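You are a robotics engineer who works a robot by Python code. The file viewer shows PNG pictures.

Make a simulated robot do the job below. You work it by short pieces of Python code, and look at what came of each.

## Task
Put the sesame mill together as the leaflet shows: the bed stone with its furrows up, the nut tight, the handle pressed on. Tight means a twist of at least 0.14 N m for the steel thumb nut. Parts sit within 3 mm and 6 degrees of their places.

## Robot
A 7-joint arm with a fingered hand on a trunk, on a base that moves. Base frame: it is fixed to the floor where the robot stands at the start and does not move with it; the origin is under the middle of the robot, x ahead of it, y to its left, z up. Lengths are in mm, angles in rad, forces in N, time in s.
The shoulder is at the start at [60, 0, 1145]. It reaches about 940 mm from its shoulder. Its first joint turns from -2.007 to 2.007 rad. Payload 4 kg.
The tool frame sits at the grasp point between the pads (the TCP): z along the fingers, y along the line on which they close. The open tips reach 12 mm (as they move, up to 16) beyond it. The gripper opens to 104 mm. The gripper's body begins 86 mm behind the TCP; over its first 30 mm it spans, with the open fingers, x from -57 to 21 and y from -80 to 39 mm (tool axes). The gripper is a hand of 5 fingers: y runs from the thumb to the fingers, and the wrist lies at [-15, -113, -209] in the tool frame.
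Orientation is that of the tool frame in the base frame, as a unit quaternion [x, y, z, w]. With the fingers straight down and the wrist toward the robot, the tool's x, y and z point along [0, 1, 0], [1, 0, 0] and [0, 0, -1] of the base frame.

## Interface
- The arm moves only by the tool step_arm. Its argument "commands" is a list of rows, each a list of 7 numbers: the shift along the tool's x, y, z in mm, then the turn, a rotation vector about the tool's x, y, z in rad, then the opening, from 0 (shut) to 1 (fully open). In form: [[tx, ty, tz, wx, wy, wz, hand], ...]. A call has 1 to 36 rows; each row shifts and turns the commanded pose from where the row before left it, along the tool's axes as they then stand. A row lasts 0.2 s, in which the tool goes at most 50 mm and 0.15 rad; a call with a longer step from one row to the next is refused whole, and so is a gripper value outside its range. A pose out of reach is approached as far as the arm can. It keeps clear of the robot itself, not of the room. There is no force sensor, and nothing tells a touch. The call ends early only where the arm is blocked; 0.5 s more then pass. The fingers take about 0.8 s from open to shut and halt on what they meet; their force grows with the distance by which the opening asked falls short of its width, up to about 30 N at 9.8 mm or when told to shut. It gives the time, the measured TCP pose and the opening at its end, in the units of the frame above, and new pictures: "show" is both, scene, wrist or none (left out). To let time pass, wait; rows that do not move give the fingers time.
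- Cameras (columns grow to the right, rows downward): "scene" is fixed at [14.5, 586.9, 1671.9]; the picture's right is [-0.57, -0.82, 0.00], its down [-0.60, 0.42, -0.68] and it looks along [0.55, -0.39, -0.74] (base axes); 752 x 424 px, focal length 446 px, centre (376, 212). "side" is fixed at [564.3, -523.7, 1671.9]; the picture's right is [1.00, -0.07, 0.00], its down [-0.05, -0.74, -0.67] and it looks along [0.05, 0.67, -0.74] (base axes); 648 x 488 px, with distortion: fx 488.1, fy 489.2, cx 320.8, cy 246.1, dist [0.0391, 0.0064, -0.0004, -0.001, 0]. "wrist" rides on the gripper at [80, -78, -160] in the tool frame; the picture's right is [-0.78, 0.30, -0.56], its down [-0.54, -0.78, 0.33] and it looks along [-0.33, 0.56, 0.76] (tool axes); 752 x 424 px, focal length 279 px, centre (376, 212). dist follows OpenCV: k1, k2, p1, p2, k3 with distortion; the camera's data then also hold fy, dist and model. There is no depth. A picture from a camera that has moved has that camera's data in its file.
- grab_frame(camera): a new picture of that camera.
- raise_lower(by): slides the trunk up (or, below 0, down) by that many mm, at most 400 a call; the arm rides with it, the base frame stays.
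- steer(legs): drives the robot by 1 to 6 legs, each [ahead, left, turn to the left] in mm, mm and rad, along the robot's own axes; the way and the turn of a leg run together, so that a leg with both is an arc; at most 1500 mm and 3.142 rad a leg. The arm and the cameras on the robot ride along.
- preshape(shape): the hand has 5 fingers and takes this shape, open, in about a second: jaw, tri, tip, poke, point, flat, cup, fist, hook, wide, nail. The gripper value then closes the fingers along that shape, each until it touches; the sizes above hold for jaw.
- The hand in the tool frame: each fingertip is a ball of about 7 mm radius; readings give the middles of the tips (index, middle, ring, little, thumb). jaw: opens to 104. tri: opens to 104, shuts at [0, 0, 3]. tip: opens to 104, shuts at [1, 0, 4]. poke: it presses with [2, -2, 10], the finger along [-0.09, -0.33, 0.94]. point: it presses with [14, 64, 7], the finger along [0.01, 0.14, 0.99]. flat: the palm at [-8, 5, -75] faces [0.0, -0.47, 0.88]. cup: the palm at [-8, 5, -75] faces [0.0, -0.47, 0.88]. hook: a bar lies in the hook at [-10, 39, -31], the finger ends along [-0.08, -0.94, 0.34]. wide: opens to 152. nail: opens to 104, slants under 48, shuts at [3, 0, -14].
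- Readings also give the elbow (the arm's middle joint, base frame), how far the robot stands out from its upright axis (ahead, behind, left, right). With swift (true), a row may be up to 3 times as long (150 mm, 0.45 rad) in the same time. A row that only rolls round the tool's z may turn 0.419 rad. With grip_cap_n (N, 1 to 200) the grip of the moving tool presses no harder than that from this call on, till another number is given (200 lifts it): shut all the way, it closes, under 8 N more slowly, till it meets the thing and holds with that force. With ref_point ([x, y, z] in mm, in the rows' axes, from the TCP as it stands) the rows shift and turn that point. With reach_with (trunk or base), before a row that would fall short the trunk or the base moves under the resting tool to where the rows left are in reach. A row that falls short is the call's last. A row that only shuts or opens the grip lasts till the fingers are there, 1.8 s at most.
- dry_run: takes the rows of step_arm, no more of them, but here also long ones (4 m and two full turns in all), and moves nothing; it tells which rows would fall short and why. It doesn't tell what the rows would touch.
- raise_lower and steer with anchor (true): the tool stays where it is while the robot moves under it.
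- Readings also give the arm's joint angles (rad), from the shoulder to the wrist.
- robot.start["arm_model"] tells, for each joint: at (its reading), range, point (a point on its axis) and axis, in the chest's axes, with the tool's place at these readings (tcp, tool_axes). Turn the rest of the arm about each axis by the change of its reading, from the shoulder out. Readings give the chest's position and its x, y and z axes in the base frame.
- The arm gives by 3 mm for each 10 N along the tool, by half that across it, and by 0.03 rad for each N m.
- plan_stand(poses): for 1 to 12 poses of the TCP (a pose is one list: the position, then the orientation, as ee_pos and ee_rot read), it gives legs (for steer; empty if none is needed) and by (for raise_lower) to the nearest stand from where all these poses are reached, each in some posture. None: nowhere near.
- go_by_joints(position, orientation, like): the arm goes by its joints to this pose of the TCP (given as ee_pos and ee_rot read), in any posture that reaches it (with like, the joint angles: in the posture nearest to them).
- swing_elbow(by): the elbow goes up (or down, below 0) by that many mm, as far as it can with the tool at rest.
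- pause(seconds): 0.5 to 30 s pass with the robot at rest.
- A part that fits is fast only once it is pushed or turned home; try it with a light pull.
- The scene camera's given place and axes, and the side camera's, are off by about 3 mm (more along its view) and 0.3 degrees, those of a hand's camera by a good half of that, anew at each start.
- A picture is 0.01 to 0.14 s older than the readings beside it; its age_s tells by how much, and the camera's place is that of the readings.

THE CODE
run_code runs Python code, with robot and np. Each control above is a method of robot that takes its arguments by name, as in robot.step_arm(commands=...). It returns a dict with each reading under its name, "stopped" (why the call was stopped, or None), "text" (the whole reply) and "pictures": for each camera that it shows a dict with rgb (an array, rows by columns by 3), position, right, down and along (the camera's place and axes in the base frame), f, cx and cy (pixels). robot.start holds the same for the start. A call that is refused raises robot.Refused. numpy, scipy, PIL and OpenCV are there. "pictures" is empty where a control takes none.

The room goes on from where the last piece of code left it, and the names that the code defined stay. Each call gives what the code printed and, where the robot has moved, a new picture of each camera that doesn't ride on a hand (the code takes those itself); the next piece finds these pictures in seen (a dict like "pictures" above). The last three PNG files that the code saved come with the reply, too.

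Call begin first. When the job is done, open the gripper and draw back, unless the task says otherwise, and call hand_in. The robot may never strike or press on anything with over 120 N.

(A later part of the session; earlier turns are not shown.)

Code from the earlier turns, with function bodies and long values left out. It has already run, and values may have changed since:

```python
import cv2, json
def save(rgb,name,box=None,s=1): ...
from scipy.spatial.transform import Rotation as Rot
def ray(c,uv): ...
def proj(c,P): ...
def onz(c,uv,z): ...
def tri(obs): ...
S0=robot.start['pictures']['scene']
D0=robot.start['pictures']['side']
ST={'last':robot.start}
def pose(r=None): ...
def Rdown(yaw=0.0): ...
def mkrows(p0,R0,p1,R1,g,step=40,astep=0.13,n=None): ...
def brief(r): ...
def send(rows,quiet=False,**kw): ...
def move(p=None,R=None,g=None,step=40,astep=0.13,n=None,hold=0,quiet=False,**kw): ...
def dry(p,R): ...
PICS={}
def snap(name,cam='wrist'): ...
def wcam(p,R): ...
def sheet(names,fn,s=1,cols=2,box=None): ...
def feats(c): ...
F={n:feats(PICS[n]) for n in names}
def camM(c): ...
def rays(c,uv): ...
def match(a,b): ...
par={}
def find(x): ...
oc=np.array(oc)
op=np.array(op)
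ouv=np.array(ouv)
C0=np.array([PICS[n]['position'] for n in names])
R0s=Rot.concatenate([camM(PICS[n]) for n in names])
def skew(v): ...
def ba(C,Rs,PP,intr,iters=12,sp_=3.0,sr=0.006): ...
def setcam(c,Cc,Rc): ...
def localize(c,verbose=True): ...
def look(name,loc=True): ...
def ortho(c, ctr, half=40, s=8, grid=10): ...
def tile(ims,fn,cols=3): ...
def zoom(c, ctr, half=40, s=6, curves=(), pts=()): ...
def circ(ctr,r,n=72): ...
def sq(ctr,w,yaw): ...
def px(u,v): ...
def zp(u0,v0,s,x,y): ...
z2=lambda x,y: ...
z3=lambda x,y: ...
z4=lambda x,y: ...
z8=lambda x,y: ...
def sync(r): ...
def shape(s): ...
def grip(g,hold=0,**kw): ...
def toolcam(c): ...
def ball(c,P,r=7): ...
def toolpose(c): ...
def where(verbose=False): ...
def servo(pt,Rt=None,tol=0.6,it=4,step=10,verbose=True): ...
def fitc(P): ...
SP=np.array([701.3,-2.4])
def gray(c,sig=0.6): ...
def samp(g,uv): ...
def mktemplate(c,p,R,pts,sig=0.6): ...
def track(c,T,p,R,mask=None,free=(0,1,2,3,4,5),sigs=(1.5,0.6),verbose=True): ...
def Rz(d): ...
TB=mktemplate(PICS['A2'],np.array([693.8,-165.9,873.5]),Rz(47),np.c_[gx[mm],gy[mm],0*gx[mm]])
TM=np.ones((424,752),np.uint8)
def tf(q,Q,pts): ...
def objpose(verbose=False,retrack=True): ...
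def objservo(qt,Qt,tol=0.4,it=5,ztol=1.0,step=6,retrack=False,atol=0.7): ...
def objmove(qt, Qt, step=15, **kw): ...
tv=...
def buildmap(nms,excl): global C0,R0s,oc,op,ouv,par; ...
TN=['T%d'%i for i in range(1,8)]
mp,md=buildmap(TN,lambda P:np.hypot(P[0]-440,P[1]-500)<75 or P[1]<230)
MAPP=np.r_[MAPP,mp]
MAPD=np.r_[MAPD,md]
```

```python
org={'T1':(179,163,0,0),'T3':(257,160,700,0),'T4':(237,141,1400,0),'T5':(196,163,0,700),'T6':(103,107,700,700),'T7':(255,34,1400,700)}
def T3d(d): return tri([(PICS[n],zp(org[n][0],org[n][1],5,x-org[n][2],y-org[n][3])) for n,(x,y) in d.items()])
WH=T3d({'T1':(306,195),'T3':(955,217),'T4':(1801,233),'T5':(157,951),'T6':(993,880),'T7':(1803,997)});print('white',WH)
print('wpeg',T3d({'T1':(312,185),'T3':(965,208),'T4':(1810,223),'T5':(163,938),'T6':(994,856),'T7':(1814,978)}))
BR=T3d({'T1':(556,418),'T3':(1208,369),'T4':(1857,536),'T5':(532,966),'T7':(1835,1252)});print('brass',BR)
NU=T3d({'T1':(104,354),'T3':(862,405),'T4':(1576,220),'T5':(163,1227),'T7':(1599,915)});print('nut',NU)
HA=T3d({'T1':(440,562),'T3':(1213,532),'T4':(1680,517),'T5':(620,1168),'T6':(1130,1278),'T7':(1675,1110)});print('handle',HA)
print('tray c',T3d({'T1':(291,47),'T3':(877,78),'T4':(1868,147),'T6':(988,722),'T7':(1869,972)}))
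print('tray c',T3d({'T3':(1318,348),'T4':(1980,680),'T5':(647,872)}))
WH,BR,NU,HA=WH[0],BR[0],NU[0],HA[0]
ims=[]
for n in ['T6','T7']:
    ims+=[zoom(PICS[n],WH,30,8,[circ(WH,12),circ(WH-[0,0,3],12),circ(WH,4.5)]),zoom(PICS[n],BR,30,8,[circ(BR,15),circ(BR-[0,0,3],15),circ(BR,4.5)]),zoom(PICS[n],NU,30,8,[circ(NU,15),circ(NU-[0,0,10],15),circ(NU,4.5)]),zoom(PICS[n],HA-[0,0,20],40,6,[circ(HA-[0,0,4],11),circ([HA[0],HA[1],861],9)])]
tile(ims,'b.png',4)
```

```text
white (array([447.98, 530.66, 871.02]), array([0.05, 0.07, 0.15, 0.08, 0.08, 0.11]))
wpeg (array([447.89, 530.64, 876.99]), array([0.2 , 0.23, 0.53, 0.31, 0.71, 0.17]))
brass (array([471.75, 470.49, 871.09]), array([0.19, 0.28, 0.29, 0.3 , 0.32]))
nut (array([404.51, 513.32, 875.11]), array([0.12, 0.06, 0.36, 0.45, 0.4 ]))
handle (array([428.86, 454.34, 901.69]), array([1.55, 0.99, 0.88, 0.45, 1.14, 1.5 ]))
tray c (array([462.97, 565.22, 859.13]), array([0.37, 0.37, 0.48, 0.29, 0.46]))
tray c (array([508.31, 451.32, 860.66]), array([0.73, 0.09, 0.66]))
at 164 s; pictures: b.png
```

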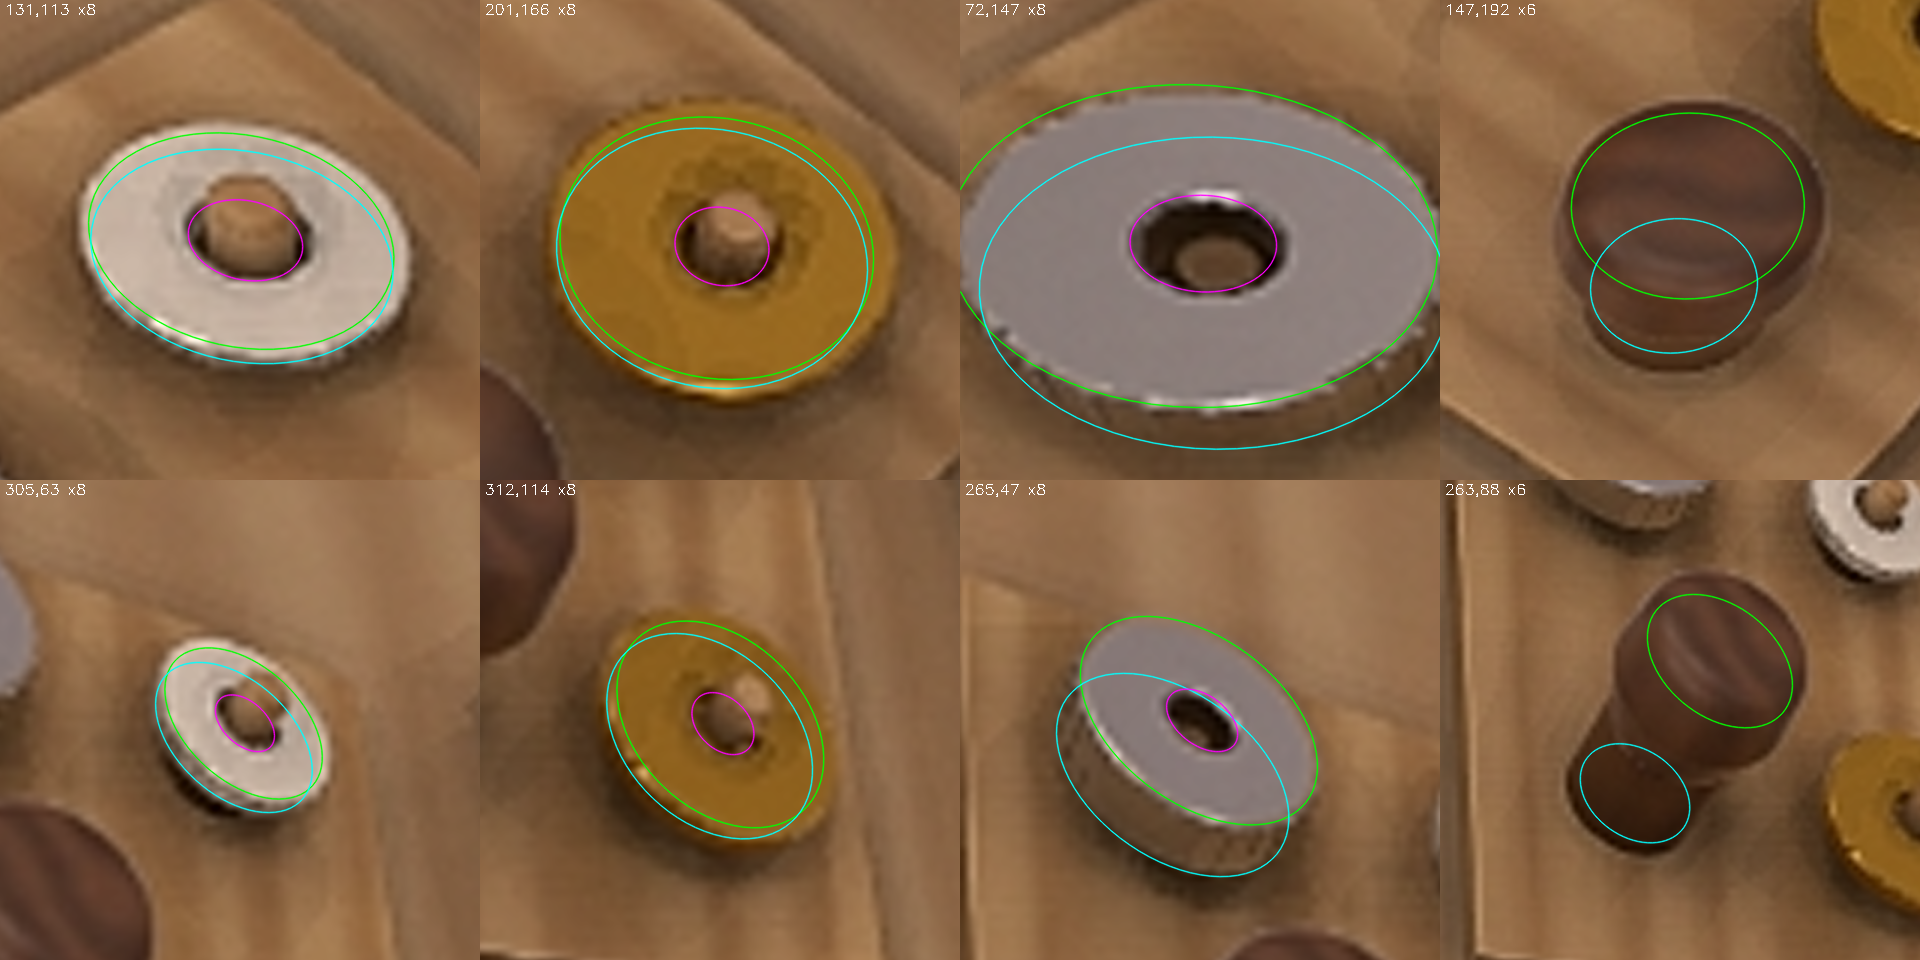

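View /workdir/runs/start0/b.png

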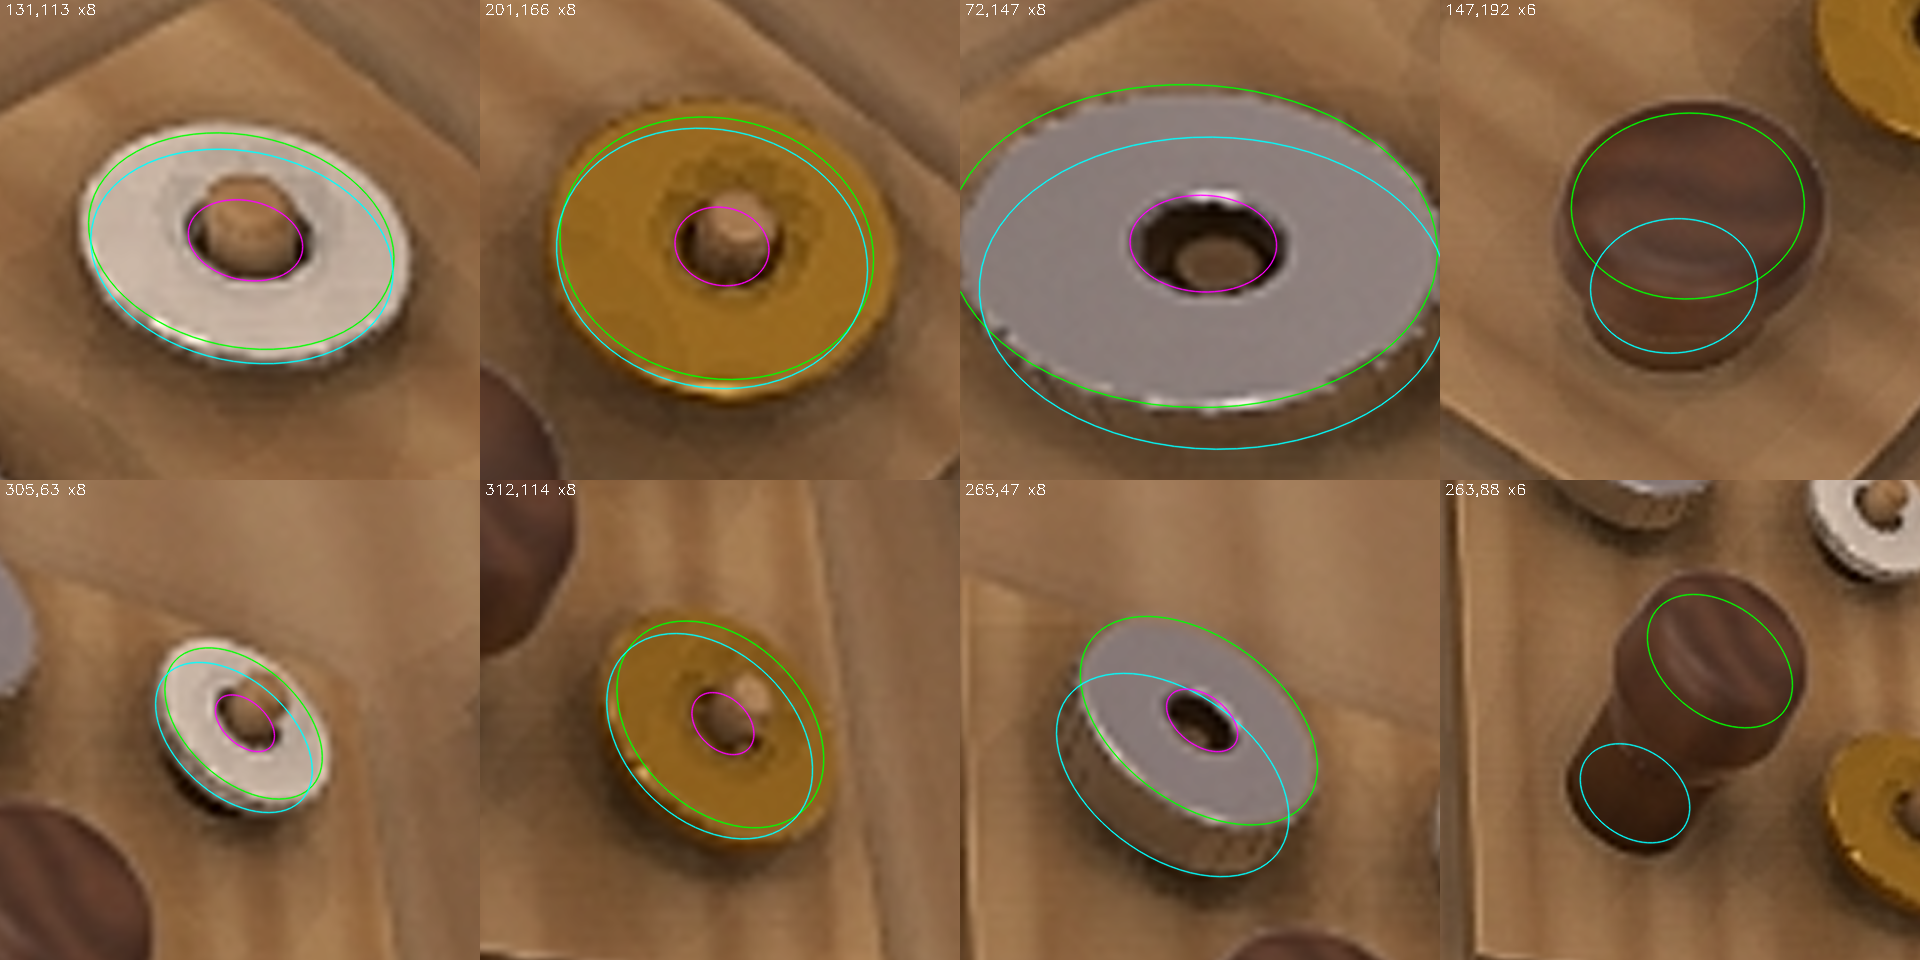

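```python
move([490,380,980],Rdown(65),step=15)
grip(0.38,grip_cap_n=5)
move([WH[0],WH[1],960],Rdown(62),step=20)
move([WH[0],WH[1],905],step=12)
servo([WH[0],WH[1],897],Rdown(62),tol=0.7)
move(ST['p']+[0,0,-24],step=6)
p,R=servo([WH[0],WH[1],872.7],Rdown(62),tol=0.5)
c=ST['c'];localize(c);print(ST['last']['fingertips'])
tile([zoom(c,WH,60,7,[circ(WH,13),circ(WH,4.7)])],'a.png')
```

```text
t 166.0 pos [487.5 376.4 979.6] err [-2.5 -3.6 -0.4] rot err(deg) [-0.45  0.1   0.04] w 74.4 stopped None
grip 0.380 w 37.4 [[8.8, 26.0, 4.1], [-7.7, 25.6, 3.8], [-25.2, -6.6, -54.8], [-35.9, -8.0, -61.8], [0.0, -28.4, 3.8]]
t 169.9 pos [447.4 531.  958.2] err [-0.58  0.34 -1.8 ] rot err(deg) [-0.28 -0.17 -0.24] w 37.3 stopped None
t 171.4 pos [447.3 530.  902.6] err [-0.68 -0.66 -2.4 ] rot err(deg) [-0.28 -0.17 -0.24] w 37.3 stopped None
 servo [446.63 530.57 903.04] e [ 1.35  0.09 -6.04] [ 0.28 -0.02  0.16]
 servo [448.88 530.33 897.63] e [-0.89  0.33 -0.63] [-0.03  0.27  0.21]
 servo [447.82 529.59 896.23] e [0.16 1.07 0.77] [-0.31 -0.14 -0.28]
 servo [447.85 530.93 897.32] e [ 0.13 -0.28 -0.32] [0.21 0.09 0.21]
t 175.1 pos [447.3 531.5 873.8] err [-1.3  -0.64 -1.3 ] rot err(deg) [-0.18 -0.17 -0.21] w 37.3 stopped None
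 servo [446.88 530.69 874.55] e [ 1.1  -0.03 -1.85] [0.24 0.05 0.28]
 servo [447.76 530.01 872.33] e [0.22 0.64 0.37] [0.24 0.1  0.21]
 servo [448.99 529.97 872.42] e [-1.01  0.69  0.28] [-0.07 -0.46 -0.28]
 servo [446.72 531.65 872.34] e [ 1.26 -1.    0.36] [ 0.01  0.1  -0.21]
 servo [448.46 529.85 872.95] e [-0.48  0.8  -0.25] [-0.11  0.17  0.06]
loc n 44 med px 0.31 shift [ 0.69 -1.26  0.77] rot [ 0.2   0.1  -0.04]
[[8.8, 26.0, 4.1], [-7.7, 25.6, 3.8], [-25.2, -6.6, -54.8], [-35.9, -8.0, -61.8], [0.0, -28.4, 3.8]]
at 177 s; pictures: scene, side, a.png
```

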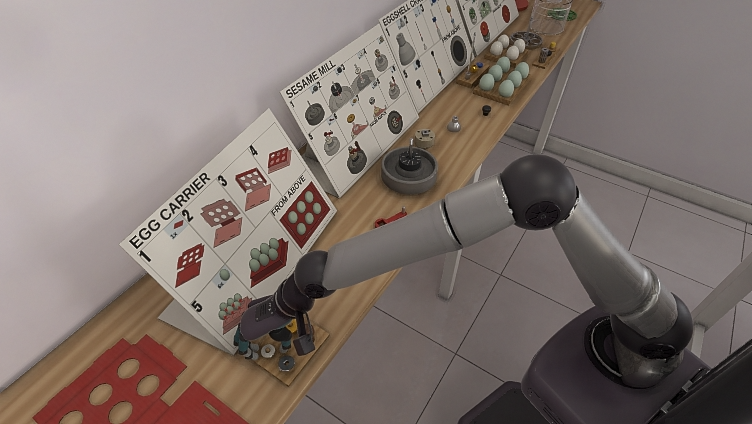

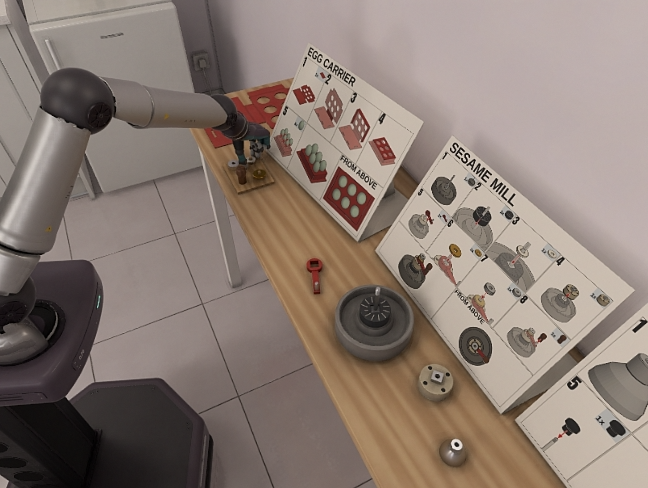

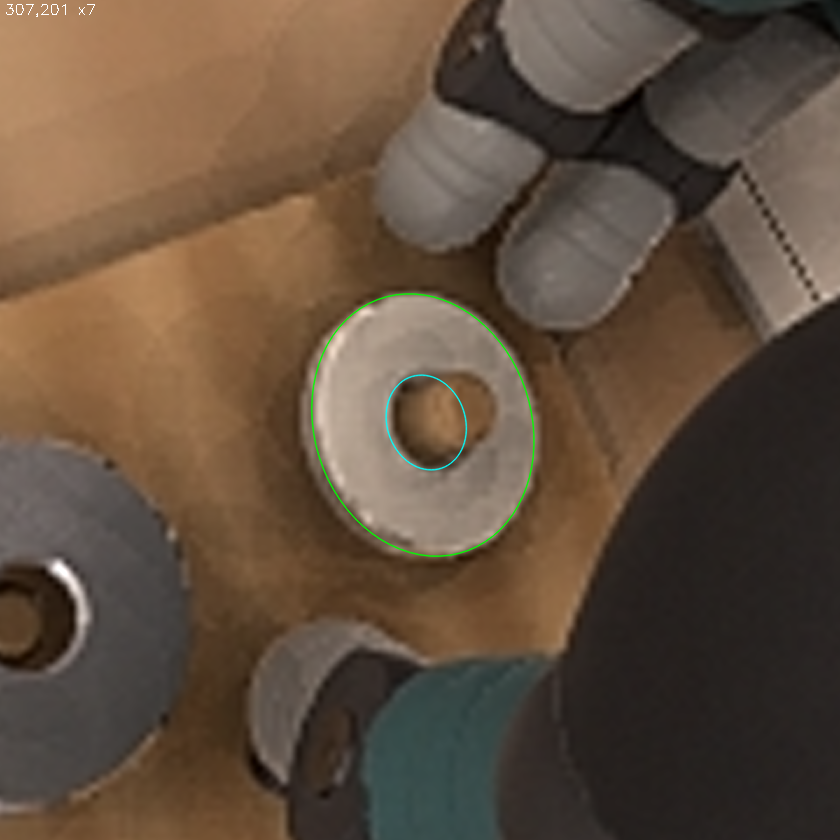

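```python
def servo(pt,Rt=None,tol=0.6,it=4,step=10,verbose=True,ztol=None):
    pt=np.array(pt,float);ztol=ztol or max(tol,0.9)
    for k in range(it+1):
        p,R=where()
        e=pt-p; er=(Rt*R.inv()).as_rotvec() if Rt is not None else np.zeros(3)
        if verbose: print(' servo',p,'e',e,np.degrees(er))
        if np.degrees(np.linalg.norm(er))<0.8: er=er*0
        if k==it or (np.linalg.norm(e[:2])<tol and abs(e[2])<ztol and not er.any()): break
        move(ST['p']+e*(1 if np.linalg.norm(e)>2 else 0.8),Rot.from_rotvec(er)*ST['R'],step=step,quiet=True)
    return p,R
grip(0.0,hold=2,grip_cap_n=5); p,R=where(True); c=ST['c']; PICS['G2']=c
a=zoom(c,WH,50,8,[circ(WH,13),circ(WH,4.7)])
off=R.inv().apply(WH-p);Ro=R.inv()
move(ST['p']+[0,0,16],step=4); p,R=where(); c=ST['c']; print(ST['last']['fingertips'])
q,Q=p+R.apply(off),R*Ro
b=zoom(c,q,50,8,[tf(q,Q,circ([0,0,0],13)),tf(q,Q,circ([0,0,0],4.7))])
tile([a,b],'a.png');print(off)
```

```text
grip 0.000 w 17.3 [[9.2, 17.3, 3.7], [-8.5, 15.0, 4.5], [-24.9, -6.4, -62.6], [-35.8, -6.1, -68.1], [0.1, -18.3, 2.2]]
loc n 41 med px 0.36 shift [ 0.42 -0.82  0.72] rot [ 0.07  0.14 -0.01]
t 180.3 pos [448.7 529.8 887.8] err [-1.47 -2.64 -2.45] rot err(deg) [-0.43 -0.23 -0.21] w 17.4 stopped None
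[[9.2, 17.3, 3.7], [-9.5, 15.0, 3.9], [-24.7, -5.1, -63.1], [-36.5, -6.4, -68.4], [0.1, -18.3, 2.2]]
[0.88 0.42 1.95]
at 180 s; pictures: scene, side, a.png
```

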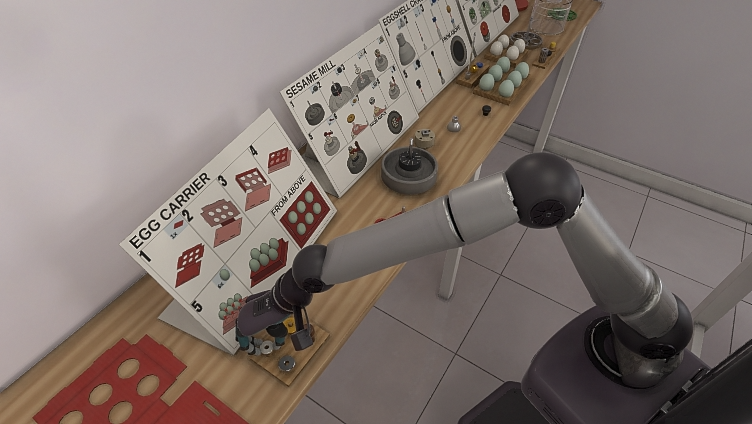

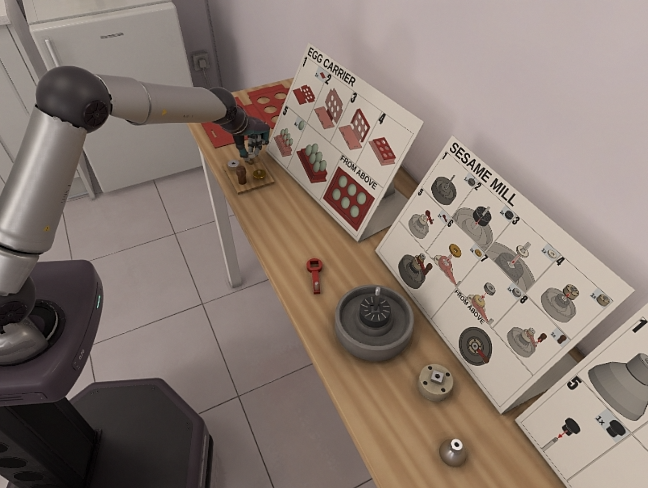

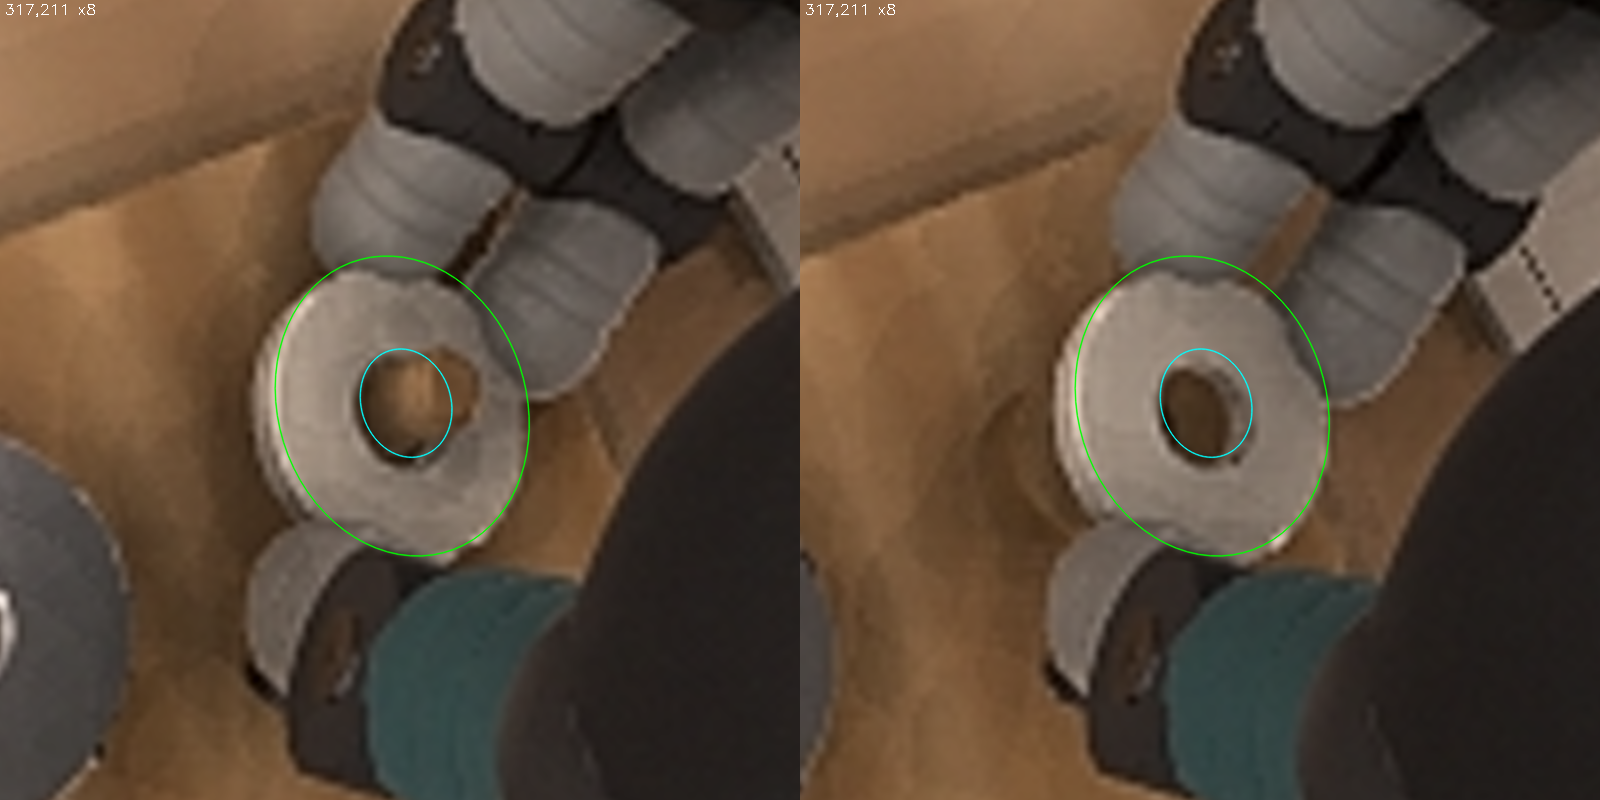

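```python
c=ST['c'];p,R=toolpose(c);q=onz(c,zp(317,211,8,1205-800,411),(p+R.apply(off))[2])
H={'off':R.inv().apply(q-p),'Ro':Ro,'T':None};print(H['off'])
def transit(p,yaw,z=1050,step=25):
    move([ST['p'][0],ST['p'][1],max(z,ST['p'][2])],step=15,quiet=True)
    a=ST['p'].copy(); far=abs(a[1]-p[1])>300
    if far:
        y0=(ST['R']*Rdown(0).inv()).as_euler('ZYX',degrees=True)[0]
        move([540,250,z+10],Rdown((y0+yaw)/2),step=step,astep=0.1,quiet=True)
    move([p[0],p[1],z],Rdown(yaw),step=step,astep=0.1)
def yawobj(toolyaw):
    # object orientation: level, with the yaw it has at this tool yaw
    Q=Rdown(toolyaw)*H['Ro'];return Rz(Q.as_euler('ZYX',degrees=True)[0])
def objservo(qt,Qt,tol=0.5,it=5,ztol=1.2,step=6,retrack=False,atol=0.9):
    qt=np.array(qt,float)
    for k in range(it+1):
        q,Q,p,R=objpose(retrack=retrack)
        e=qt-q;dR=Qt*Q.inv();er=dR.as_rotvec()
        print(' obj',q,'e',e,np.degrees(er))
        if k==it or (np.linalg.norm(e[:2])<tol and abs(e[2])<ztol and np.degrees(np.linalg.norm(er))<atol): break
        if np.degrees(np.linalg.norm(er))<atol: dR=Rot.identity()
        dp=qt+dR.apply(p-q)-p
        move(ST['p']+dp*(1 if np.linalg.norm(dp)>2 else .75),dR*ST['R'],step=step,quiet=True)
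    return q,Q
transit(SP,25)
where();objmove([*SP,1000],yawobj(25),step=10)
q,Q=objservo([*SP,992],yawobj(25));c=ST['c']
tile([zoom(c,q,50,8,[tf(q,Q,circ([0,0,0],13)),tf(q,Q,circ([0,0,0],4.7)),circ([*SP,979],3),sq([*SP,916],16,-2)])],'a.png')
```

```text
[ 0.7  -0.35  1.95]
t 189.0 pos [ 697.6   -6.3 1054.2] err [-3.7 -3.9  4.2] rot err(deg) [-0.25  0.03 -0.5 ] w 18.1 stopped None
t 190.5 pos [702.6  -2.6 998.8] err [-4.44 -3.14  0.88] rot err(deg) [-0.05 -0.03 -0.22] w 18.2 stopped None
 obj [701.69  -1.61 997.65] e [-0.39 -0.79 -5.65] [-0.17 -0.01 -0.08]
 obj [700.78  -2.41 991.74] e [0.52 0.01 0.26] [-0.16  0.04 -0.04]
 obj [700.95  -2.4  991.66] e [0.35 0.   0.34] [-0.19  0.07 -0.07]
at 192 s; pictures: scene, side, a.png
```

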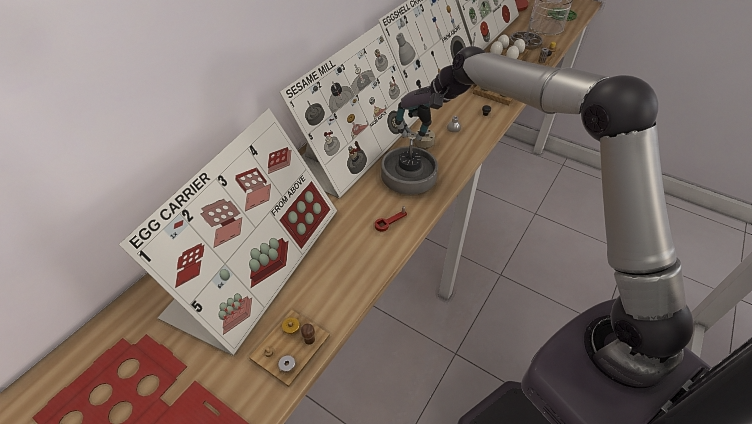

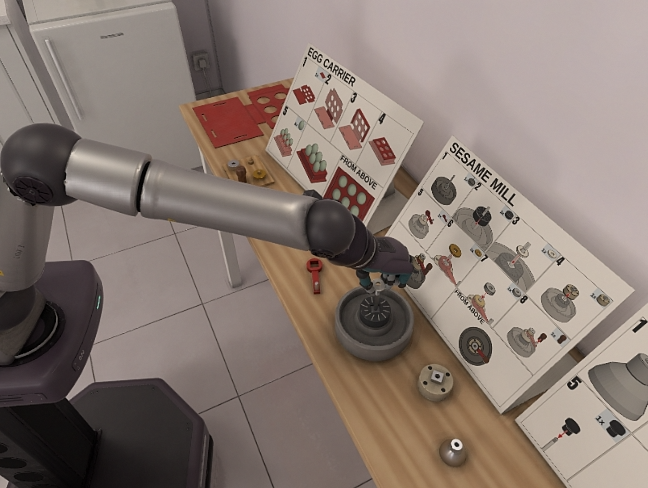

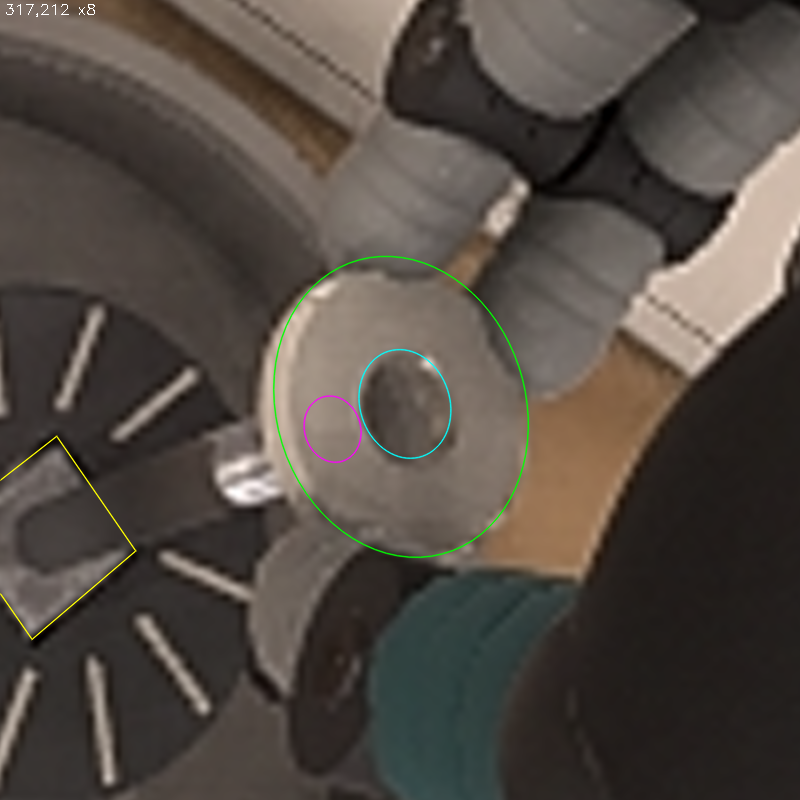

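```python
def reoff(uv):
    c=ST['c'];p,R=toolpose(c);q=onz(c,uv,(p+R.apply(H['off']))[2]);H['off']=R.inv().apply(q-p);print('off',H['off'])
reoff(zp(317,212,8,409,407))
q,Q=objservo([*SP,985.5],yawobj(25),tol=0.5,it=3)
ims=[]
for dz in [-6,-8]:
    move(ST['p']+[0,0,dz],step=3,quiet=True);q,Q,p,R=objpose();c=ST['c'];print(q,ST['p']-p,ST['last']['fingertips'])
    ims.append(zoom(c,q,50,8,[tf(q,Q,circ([0,0,0],13)),tf(q,Q,circ([0,0,0],4.7)),circ([*SP,979],3),sq([*SP,916],16,-2)]))
tile(ims,'a.png')
```

```text
off [ 0.21 -0.48  1.95]
 obj [701.04  -2.92 991.66] e [ 0.26  0.52 -6.16] [-0.19  0.08 -0.07]
 obj [701.23  -3.35 985.27] e [0.07 0.95 0.23] [-0.21  0.04 -0.08]
 obj [701.94  -2.72 985.72] e [-0.64  0.32 -0.22] [-0.18  0.04 -0.06]
 obj [702.17  -1.68 986.09] e [-0.87 -0.72 -0.59] [-0.18  0.03 -0.07]
[702.26  -1.91 979.15] [ 4.09  3.12 -0.79] [[7.8, 16.1, 4.3], [-8.9, 15.7, 4.3], [-24.7, -5.1, -63.1], [-36.5, -6.4, -68.4], [-0.8, -18.6, 3.4]]
[702.36  -3.   971.97] [ 3.99  4.22 -1.62] [[7.8, 16.1, 4.3], [-8.9, 15.7, 4.3], [-24.7, -5.1, -63.1], [-36.5, -6.4, -68.4], [-0.8, -18.6, 3.4]]
at 195 s; pictures: scene, side, a.png
```

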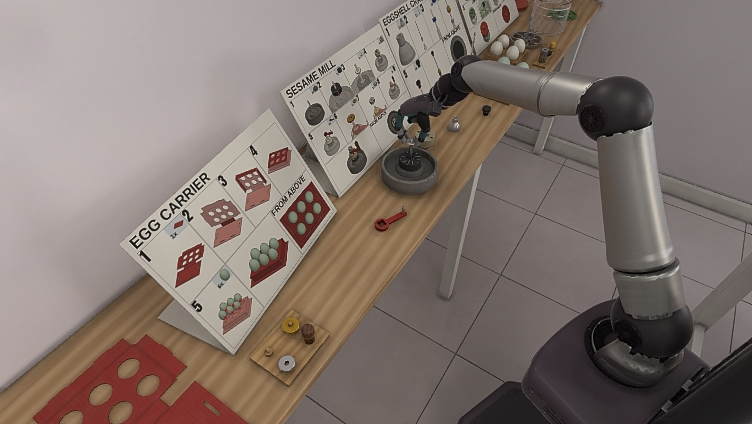

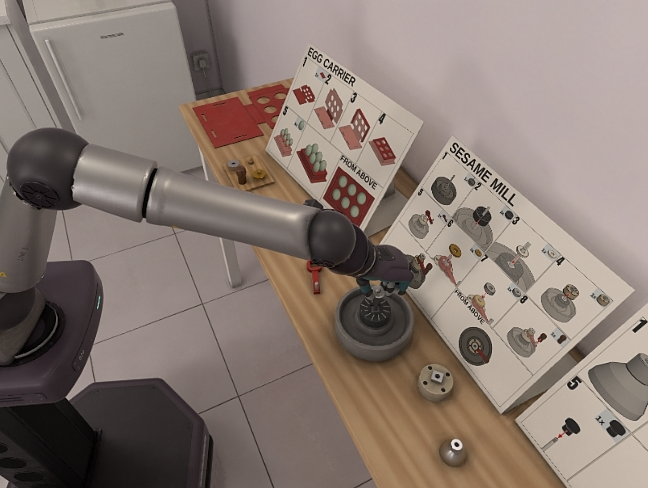

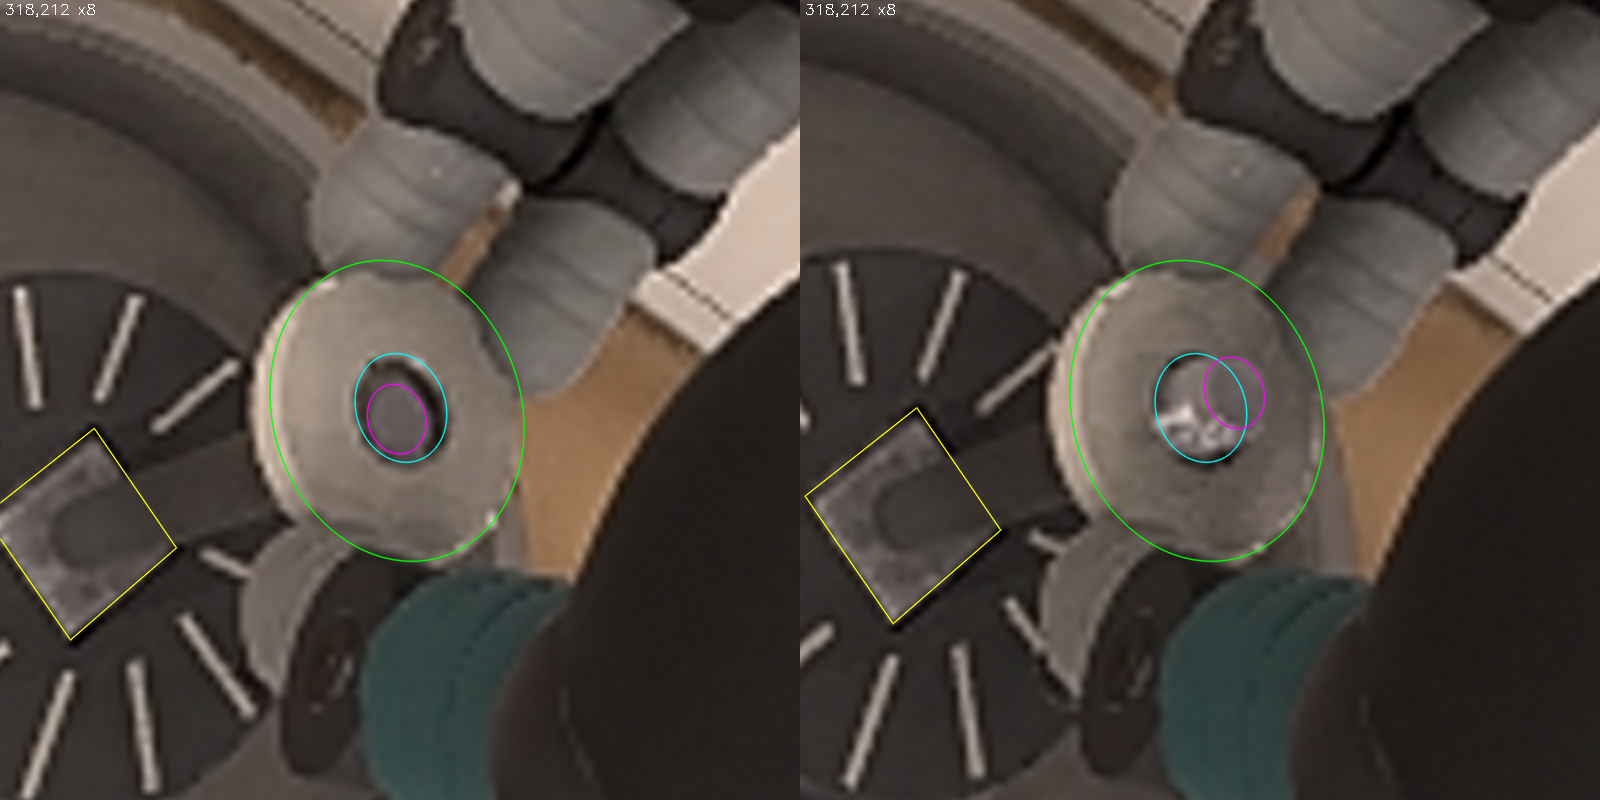

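```python
for z in [958,943,928]:
    q,Q,p,R=objpose()
    move(ST['p']+np.r_[0.7*(SP-q[:2]),z-q[2]],step=4,quiet=True); print(q)
q,Q,p,R=objpose();c=ST['c'];print(q,ST['p']-p,ST['last']['fingertips'])
a=zoom(c,q,60,6,[tf(q,Q,circ([0,0,0],13)),tf(q,Q,circ([0,0,0],4.7)),circ([*SP,979],3)])
grip(0.42,hold=2);where();c=ST['c']
b=zoom(c,q,60,6,[circ([*SP,920],13),circ([*SP,979],3)])
tile([a,b],'a.png')
```

```text
[702.37  -3.01 971.97]
[701.52  -3.55 958.51]
[701.65  -1.86 942.28]
[701.78  -1.44 927.76] [ 3.43  3.5  -1.17] [[8.1, 16.2, 3.2], [-8.9, 15.7, 4.3], [-24.7, -5.1, -63.1], [-36.5, -6.4, -68.4], [-1.6, -19.4, 2.9]]
grip 0.420 w 45.8 [[9.1, 29.5, 4.6], [-8.5, 30.5, 4.0], [-25.5, -6.9, -55.9], [-36.1, -8.9, -62.7], [0.1, -30.8, 2.0]]
at 201 s; pictures: scene, side, a.png
```

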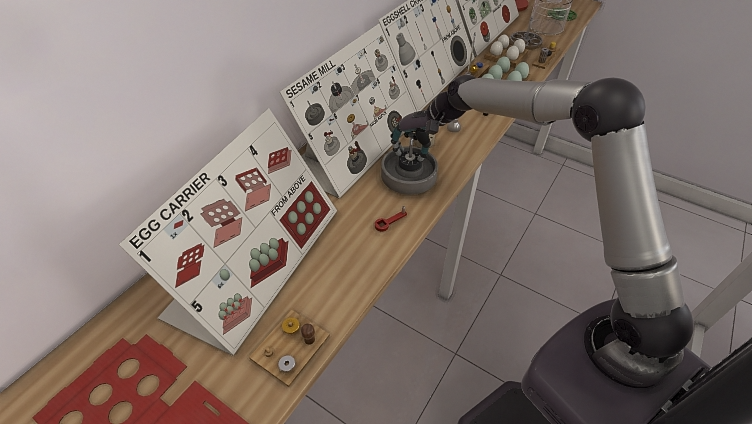

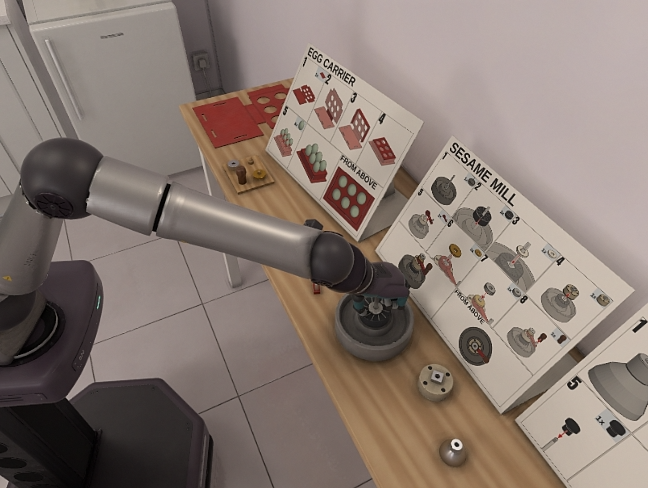

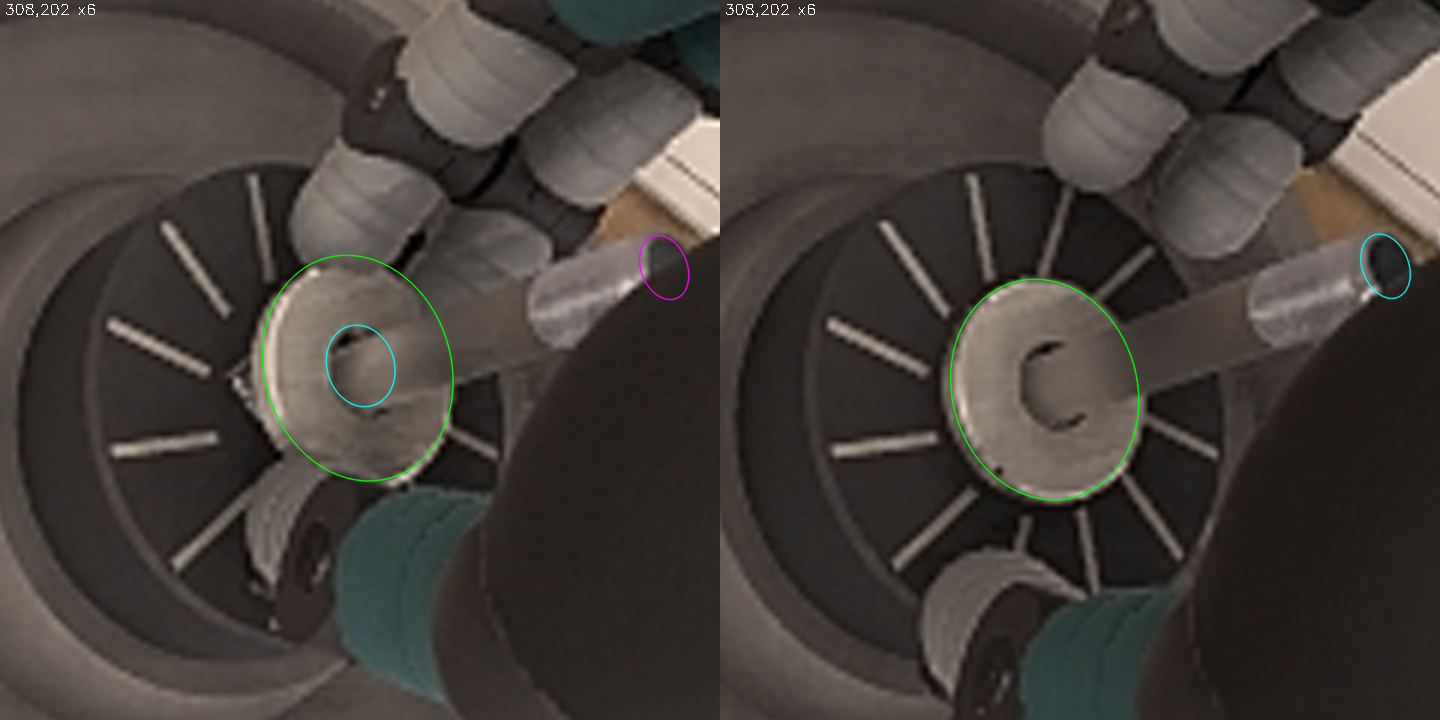

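```python
move(ST['p']+[0,0,120],step=12)
RU=np.array([791.9,-131.3,879.7])
grip(0.75,grip_cap_n=18)
move([RU[0],RU[1],1040],Rdown(0),step=20)
where()
# template of the runner: the stone's top and the boss's top
gx,gy=np.meshgrid(np.arange(-28,28.1,.4),np.arange(-28,28.1,.4));rr=np.hypot(gx,gy)
m1=(rr<26.5)&(rr>16.5); m2=(np.maximum(abs(gx),abs(gy))<7.5)
ptsR=np.r_[np.c_[gx[m1],gy[m1],0*gx[m1]],np.c_[gx[m2],gy[m2],0*gx[m2]+10.1]]
tile([ortho(PICS[n],RU,32,8) for n in ['A2','A3','A7']],'b.png')
move([RU[0],RU[1],930],step=15)
servo([RU[0],RU[1],915],Rdown(0),tol=0.8)
move(ST['p']+[0,0,-42],step=8)
servo([RU[0],RU[1],873],Rdown(0),tol=0.8)
c=ST['c'];PICS['R0']=c
tile([zoom(c,RU,80,5,[circ(RU,28.3),sq(RU+[0,0,10.1],18,-28),circ(RU+[0,0,10.1],4.4)])],'a.png')
```

```text
t 203.9 pos [ 702.4   -1.2 1047.9] err [-3.32 -3.27 -0.64] rot err(deg) [-0.05 -0.03 -0.22] w 45.8 stopped None
grip 0.750 w 75.8 [[9.3, 46.0, 4.0], [-8.8, 46.8, 4.4], [-24.6, -6.8, -55.3], [-36.1, -8.9, -62.7], [0.3, -46.5, 3.1]]
t 207.0 pos [ 788.1 -133.7 1038.5] err [-3.8 -2.4 -1.5] rot err(deg) [-0.16  0.   -0.16] w 75.8 stopped None
t 209.0 pos [ 789.7 -135.1  932.3] err [-2.2 -3.8  2.3] rot err(deg) [-0.32  0.   -0.16] w 75.8 stopped None
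 servo [ 789.03 -135.76  931.63] e [  2.87   4.46 -16.63] [ 0.29 -0.06  0.15]
 servo [ 791.02 -130.6   914.23] e [ 0.88 -0.7   0.77] [0.29 0.03 0.17]
 servo [ 791.47 -131.35  914.51] e [0.43 0.05 0.49] [ 0.3  -0.01  0.16]
t 212.4 pos [ 791.1 -131.1  873.1] err [-4.37 -3.7   1.11] rot err(deg) [-0.32  0.   -0.16] w 75.8 stopped None
 servo [ 789.35 -131.84  873.44] e [ 2.55  0.54 -0.44] [ 0.29 -0.15  0.17]
 servo [ 792.4  -131.54  873.26] e [-0.5   0.24 -0.26] [ 0.36 -0.16  0.19]
at 213 s; pictures: scene, side, b.png, a.png
```

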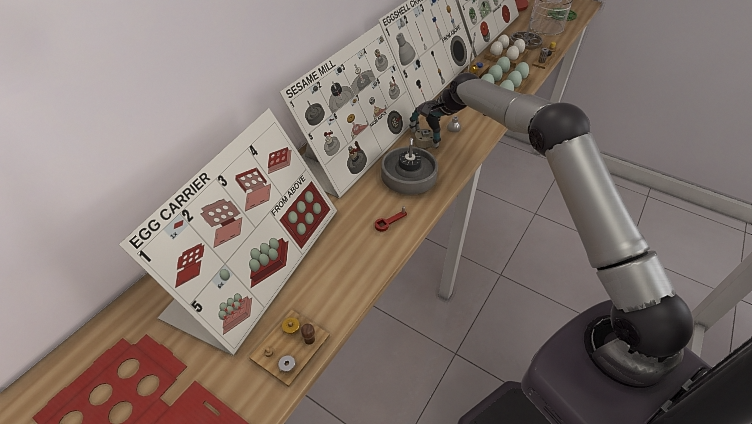

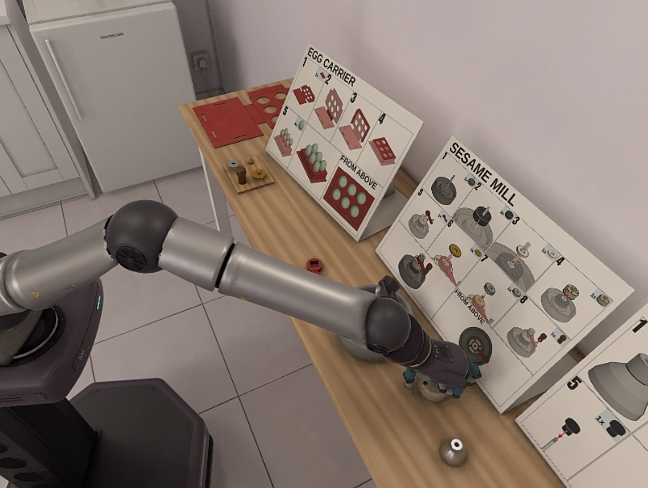

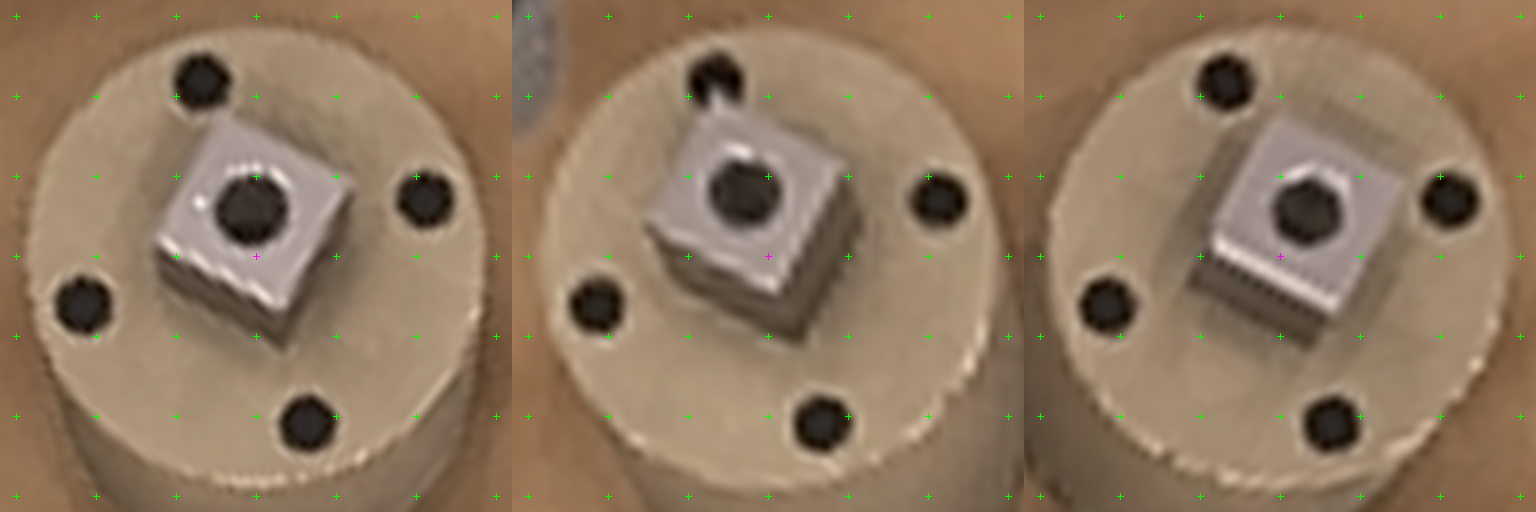

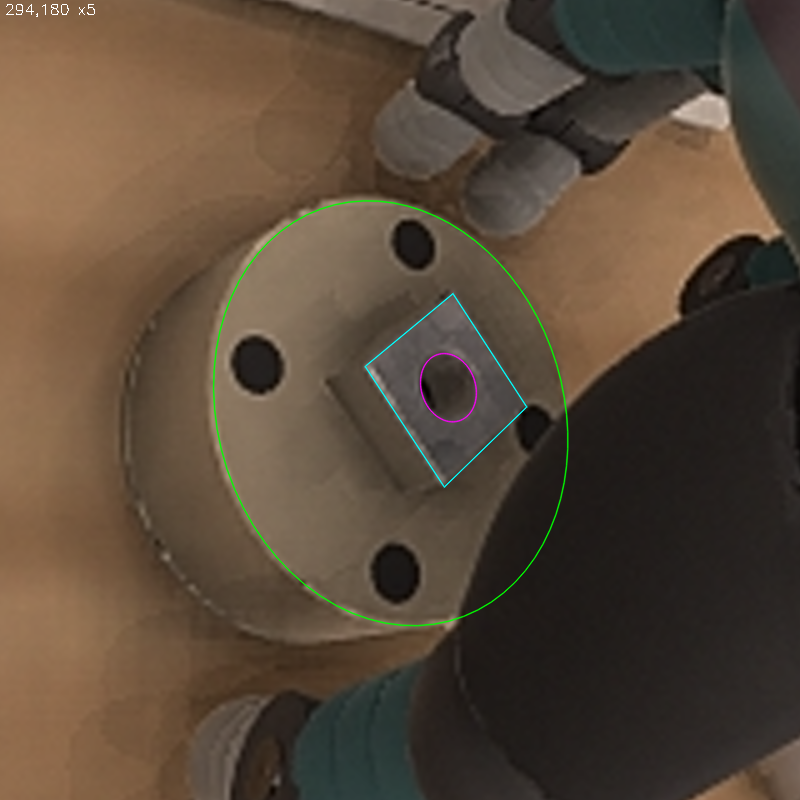

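```python
RU=np.array([792.3,-131.1,879.7])
holes=np.array([[22.3*np.cos(a),22.3*np.sin(a),0] for a in np.radians(45+90*np.arange(4))])
mh=np.min([np.hypot(gx-h[0],gy-h[1]) for h in holes],0)<5.2
TR0=mktemplate(PICS['A2'],RU,Rz(-27.9),np.c_[gx[mh],gy[mh],0*gx[mh]])
q0,Q0=track(PICS['R0'],TR0,RU,Rz(-27.9),TM,free=(0,1,5))
TR=mktemplate(PICS['R0'],q0,Q0,np.r_[np.c_[gx[mh],gy[mh],0*gx[mh]],(lambda m:np.c_[gx[m],gy[m],0*gx[m]+10.1])(np.maximum(abs(gx),abs(gy))<10)])
grip(0.6); grip(0.3,hold=2,grip_cap_n=18); p,R=where(True)
q,Q=track(ST['c'],TR,q0,Q0,TM,free=(0,1,5))
H={'off':R.inv().apply(q-p),'Ro':R.inv()*Q,'T':TR,'mask':TM};print(H['off'])
move(ST['p']+[0,0,30],step=8); move([770,-120,1045],Rdown(10),step=15)
q,Q,p,R=objpose(True);print(H['now'][0],ST['last']['fingertips']);c=ST['c']
def rcurves(q,Q): return [tf(q,Q,circ([0,0,0],28.3)),tf(q,Q,sq([0,0,10.1],18,0)),tf(q,Q,circ([0,0,10.1],4.4)),tf(q,Q,circ([0,0,-26.5],28.3))]
tile([zoom(c,q,80,5,rcurves(q,Q)),zoom(c,q,80,5,rcurves(p+R.apply(H['off']),R*H['Ro']))],'a.png')
```

```text
track [ 792.48 -131.15  879.7 ] ypr [-27.76   0.     0.  ] rms 0.38
grip 0.600 w 60.9 [[8.9, 38.2, 3.6], [-8.6, 37.9, 4.3], [-24.6, -7.7, -55.6], [-36.1, -8.9, -62.7], [-0.1, -37.8, 2.8]]
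grip 0.300 w 48.1 [[9.6, 32.9, 4.2], [-8.4, 31.5, 4.1], [-25.3, -6.0, -63.1], [-35.4, -6.4, -68.1], [-0.2, -32.3, 3.8]]
loc n 120 med px 0.44 shift [-1.55  0.02  0.04] rot [-0.04 -0.04 -0.05]
track [ 792.06 -130.83  879.7 ] ypr [-27.27   0.     0.  ] rms 0.19
[ 0.9  -0.32 -6.9 ]
t 216.7 pos [ 792.1 -130.9  902.8] err [-5.92 -4.04  1.25] rot err(deg) [-0.32  0.   -0.16] w 47.7 stopped None
t 219.2 pos [ 765.  -123.6 1044.6] err [-5.  -3.6 -0.4] rot err(deg) [-0.56 -0.13 -0.34] w 47.4 stopped None
track [ 764.48 -123.18 1050.87] ypr [-18.14  -0.05   0.09] rms 0.27
[ 0.7  -0.25 -6.64] [[9.6, 32.9, 4.2], [-8.9, 32.3, 3.8], [-24.7, -4.4, -65.5], [-36.5, -5.8, -71.6], [-0.2, -32.3, 3.8]]
at 219 s; pictures: scene, side, a.png
```

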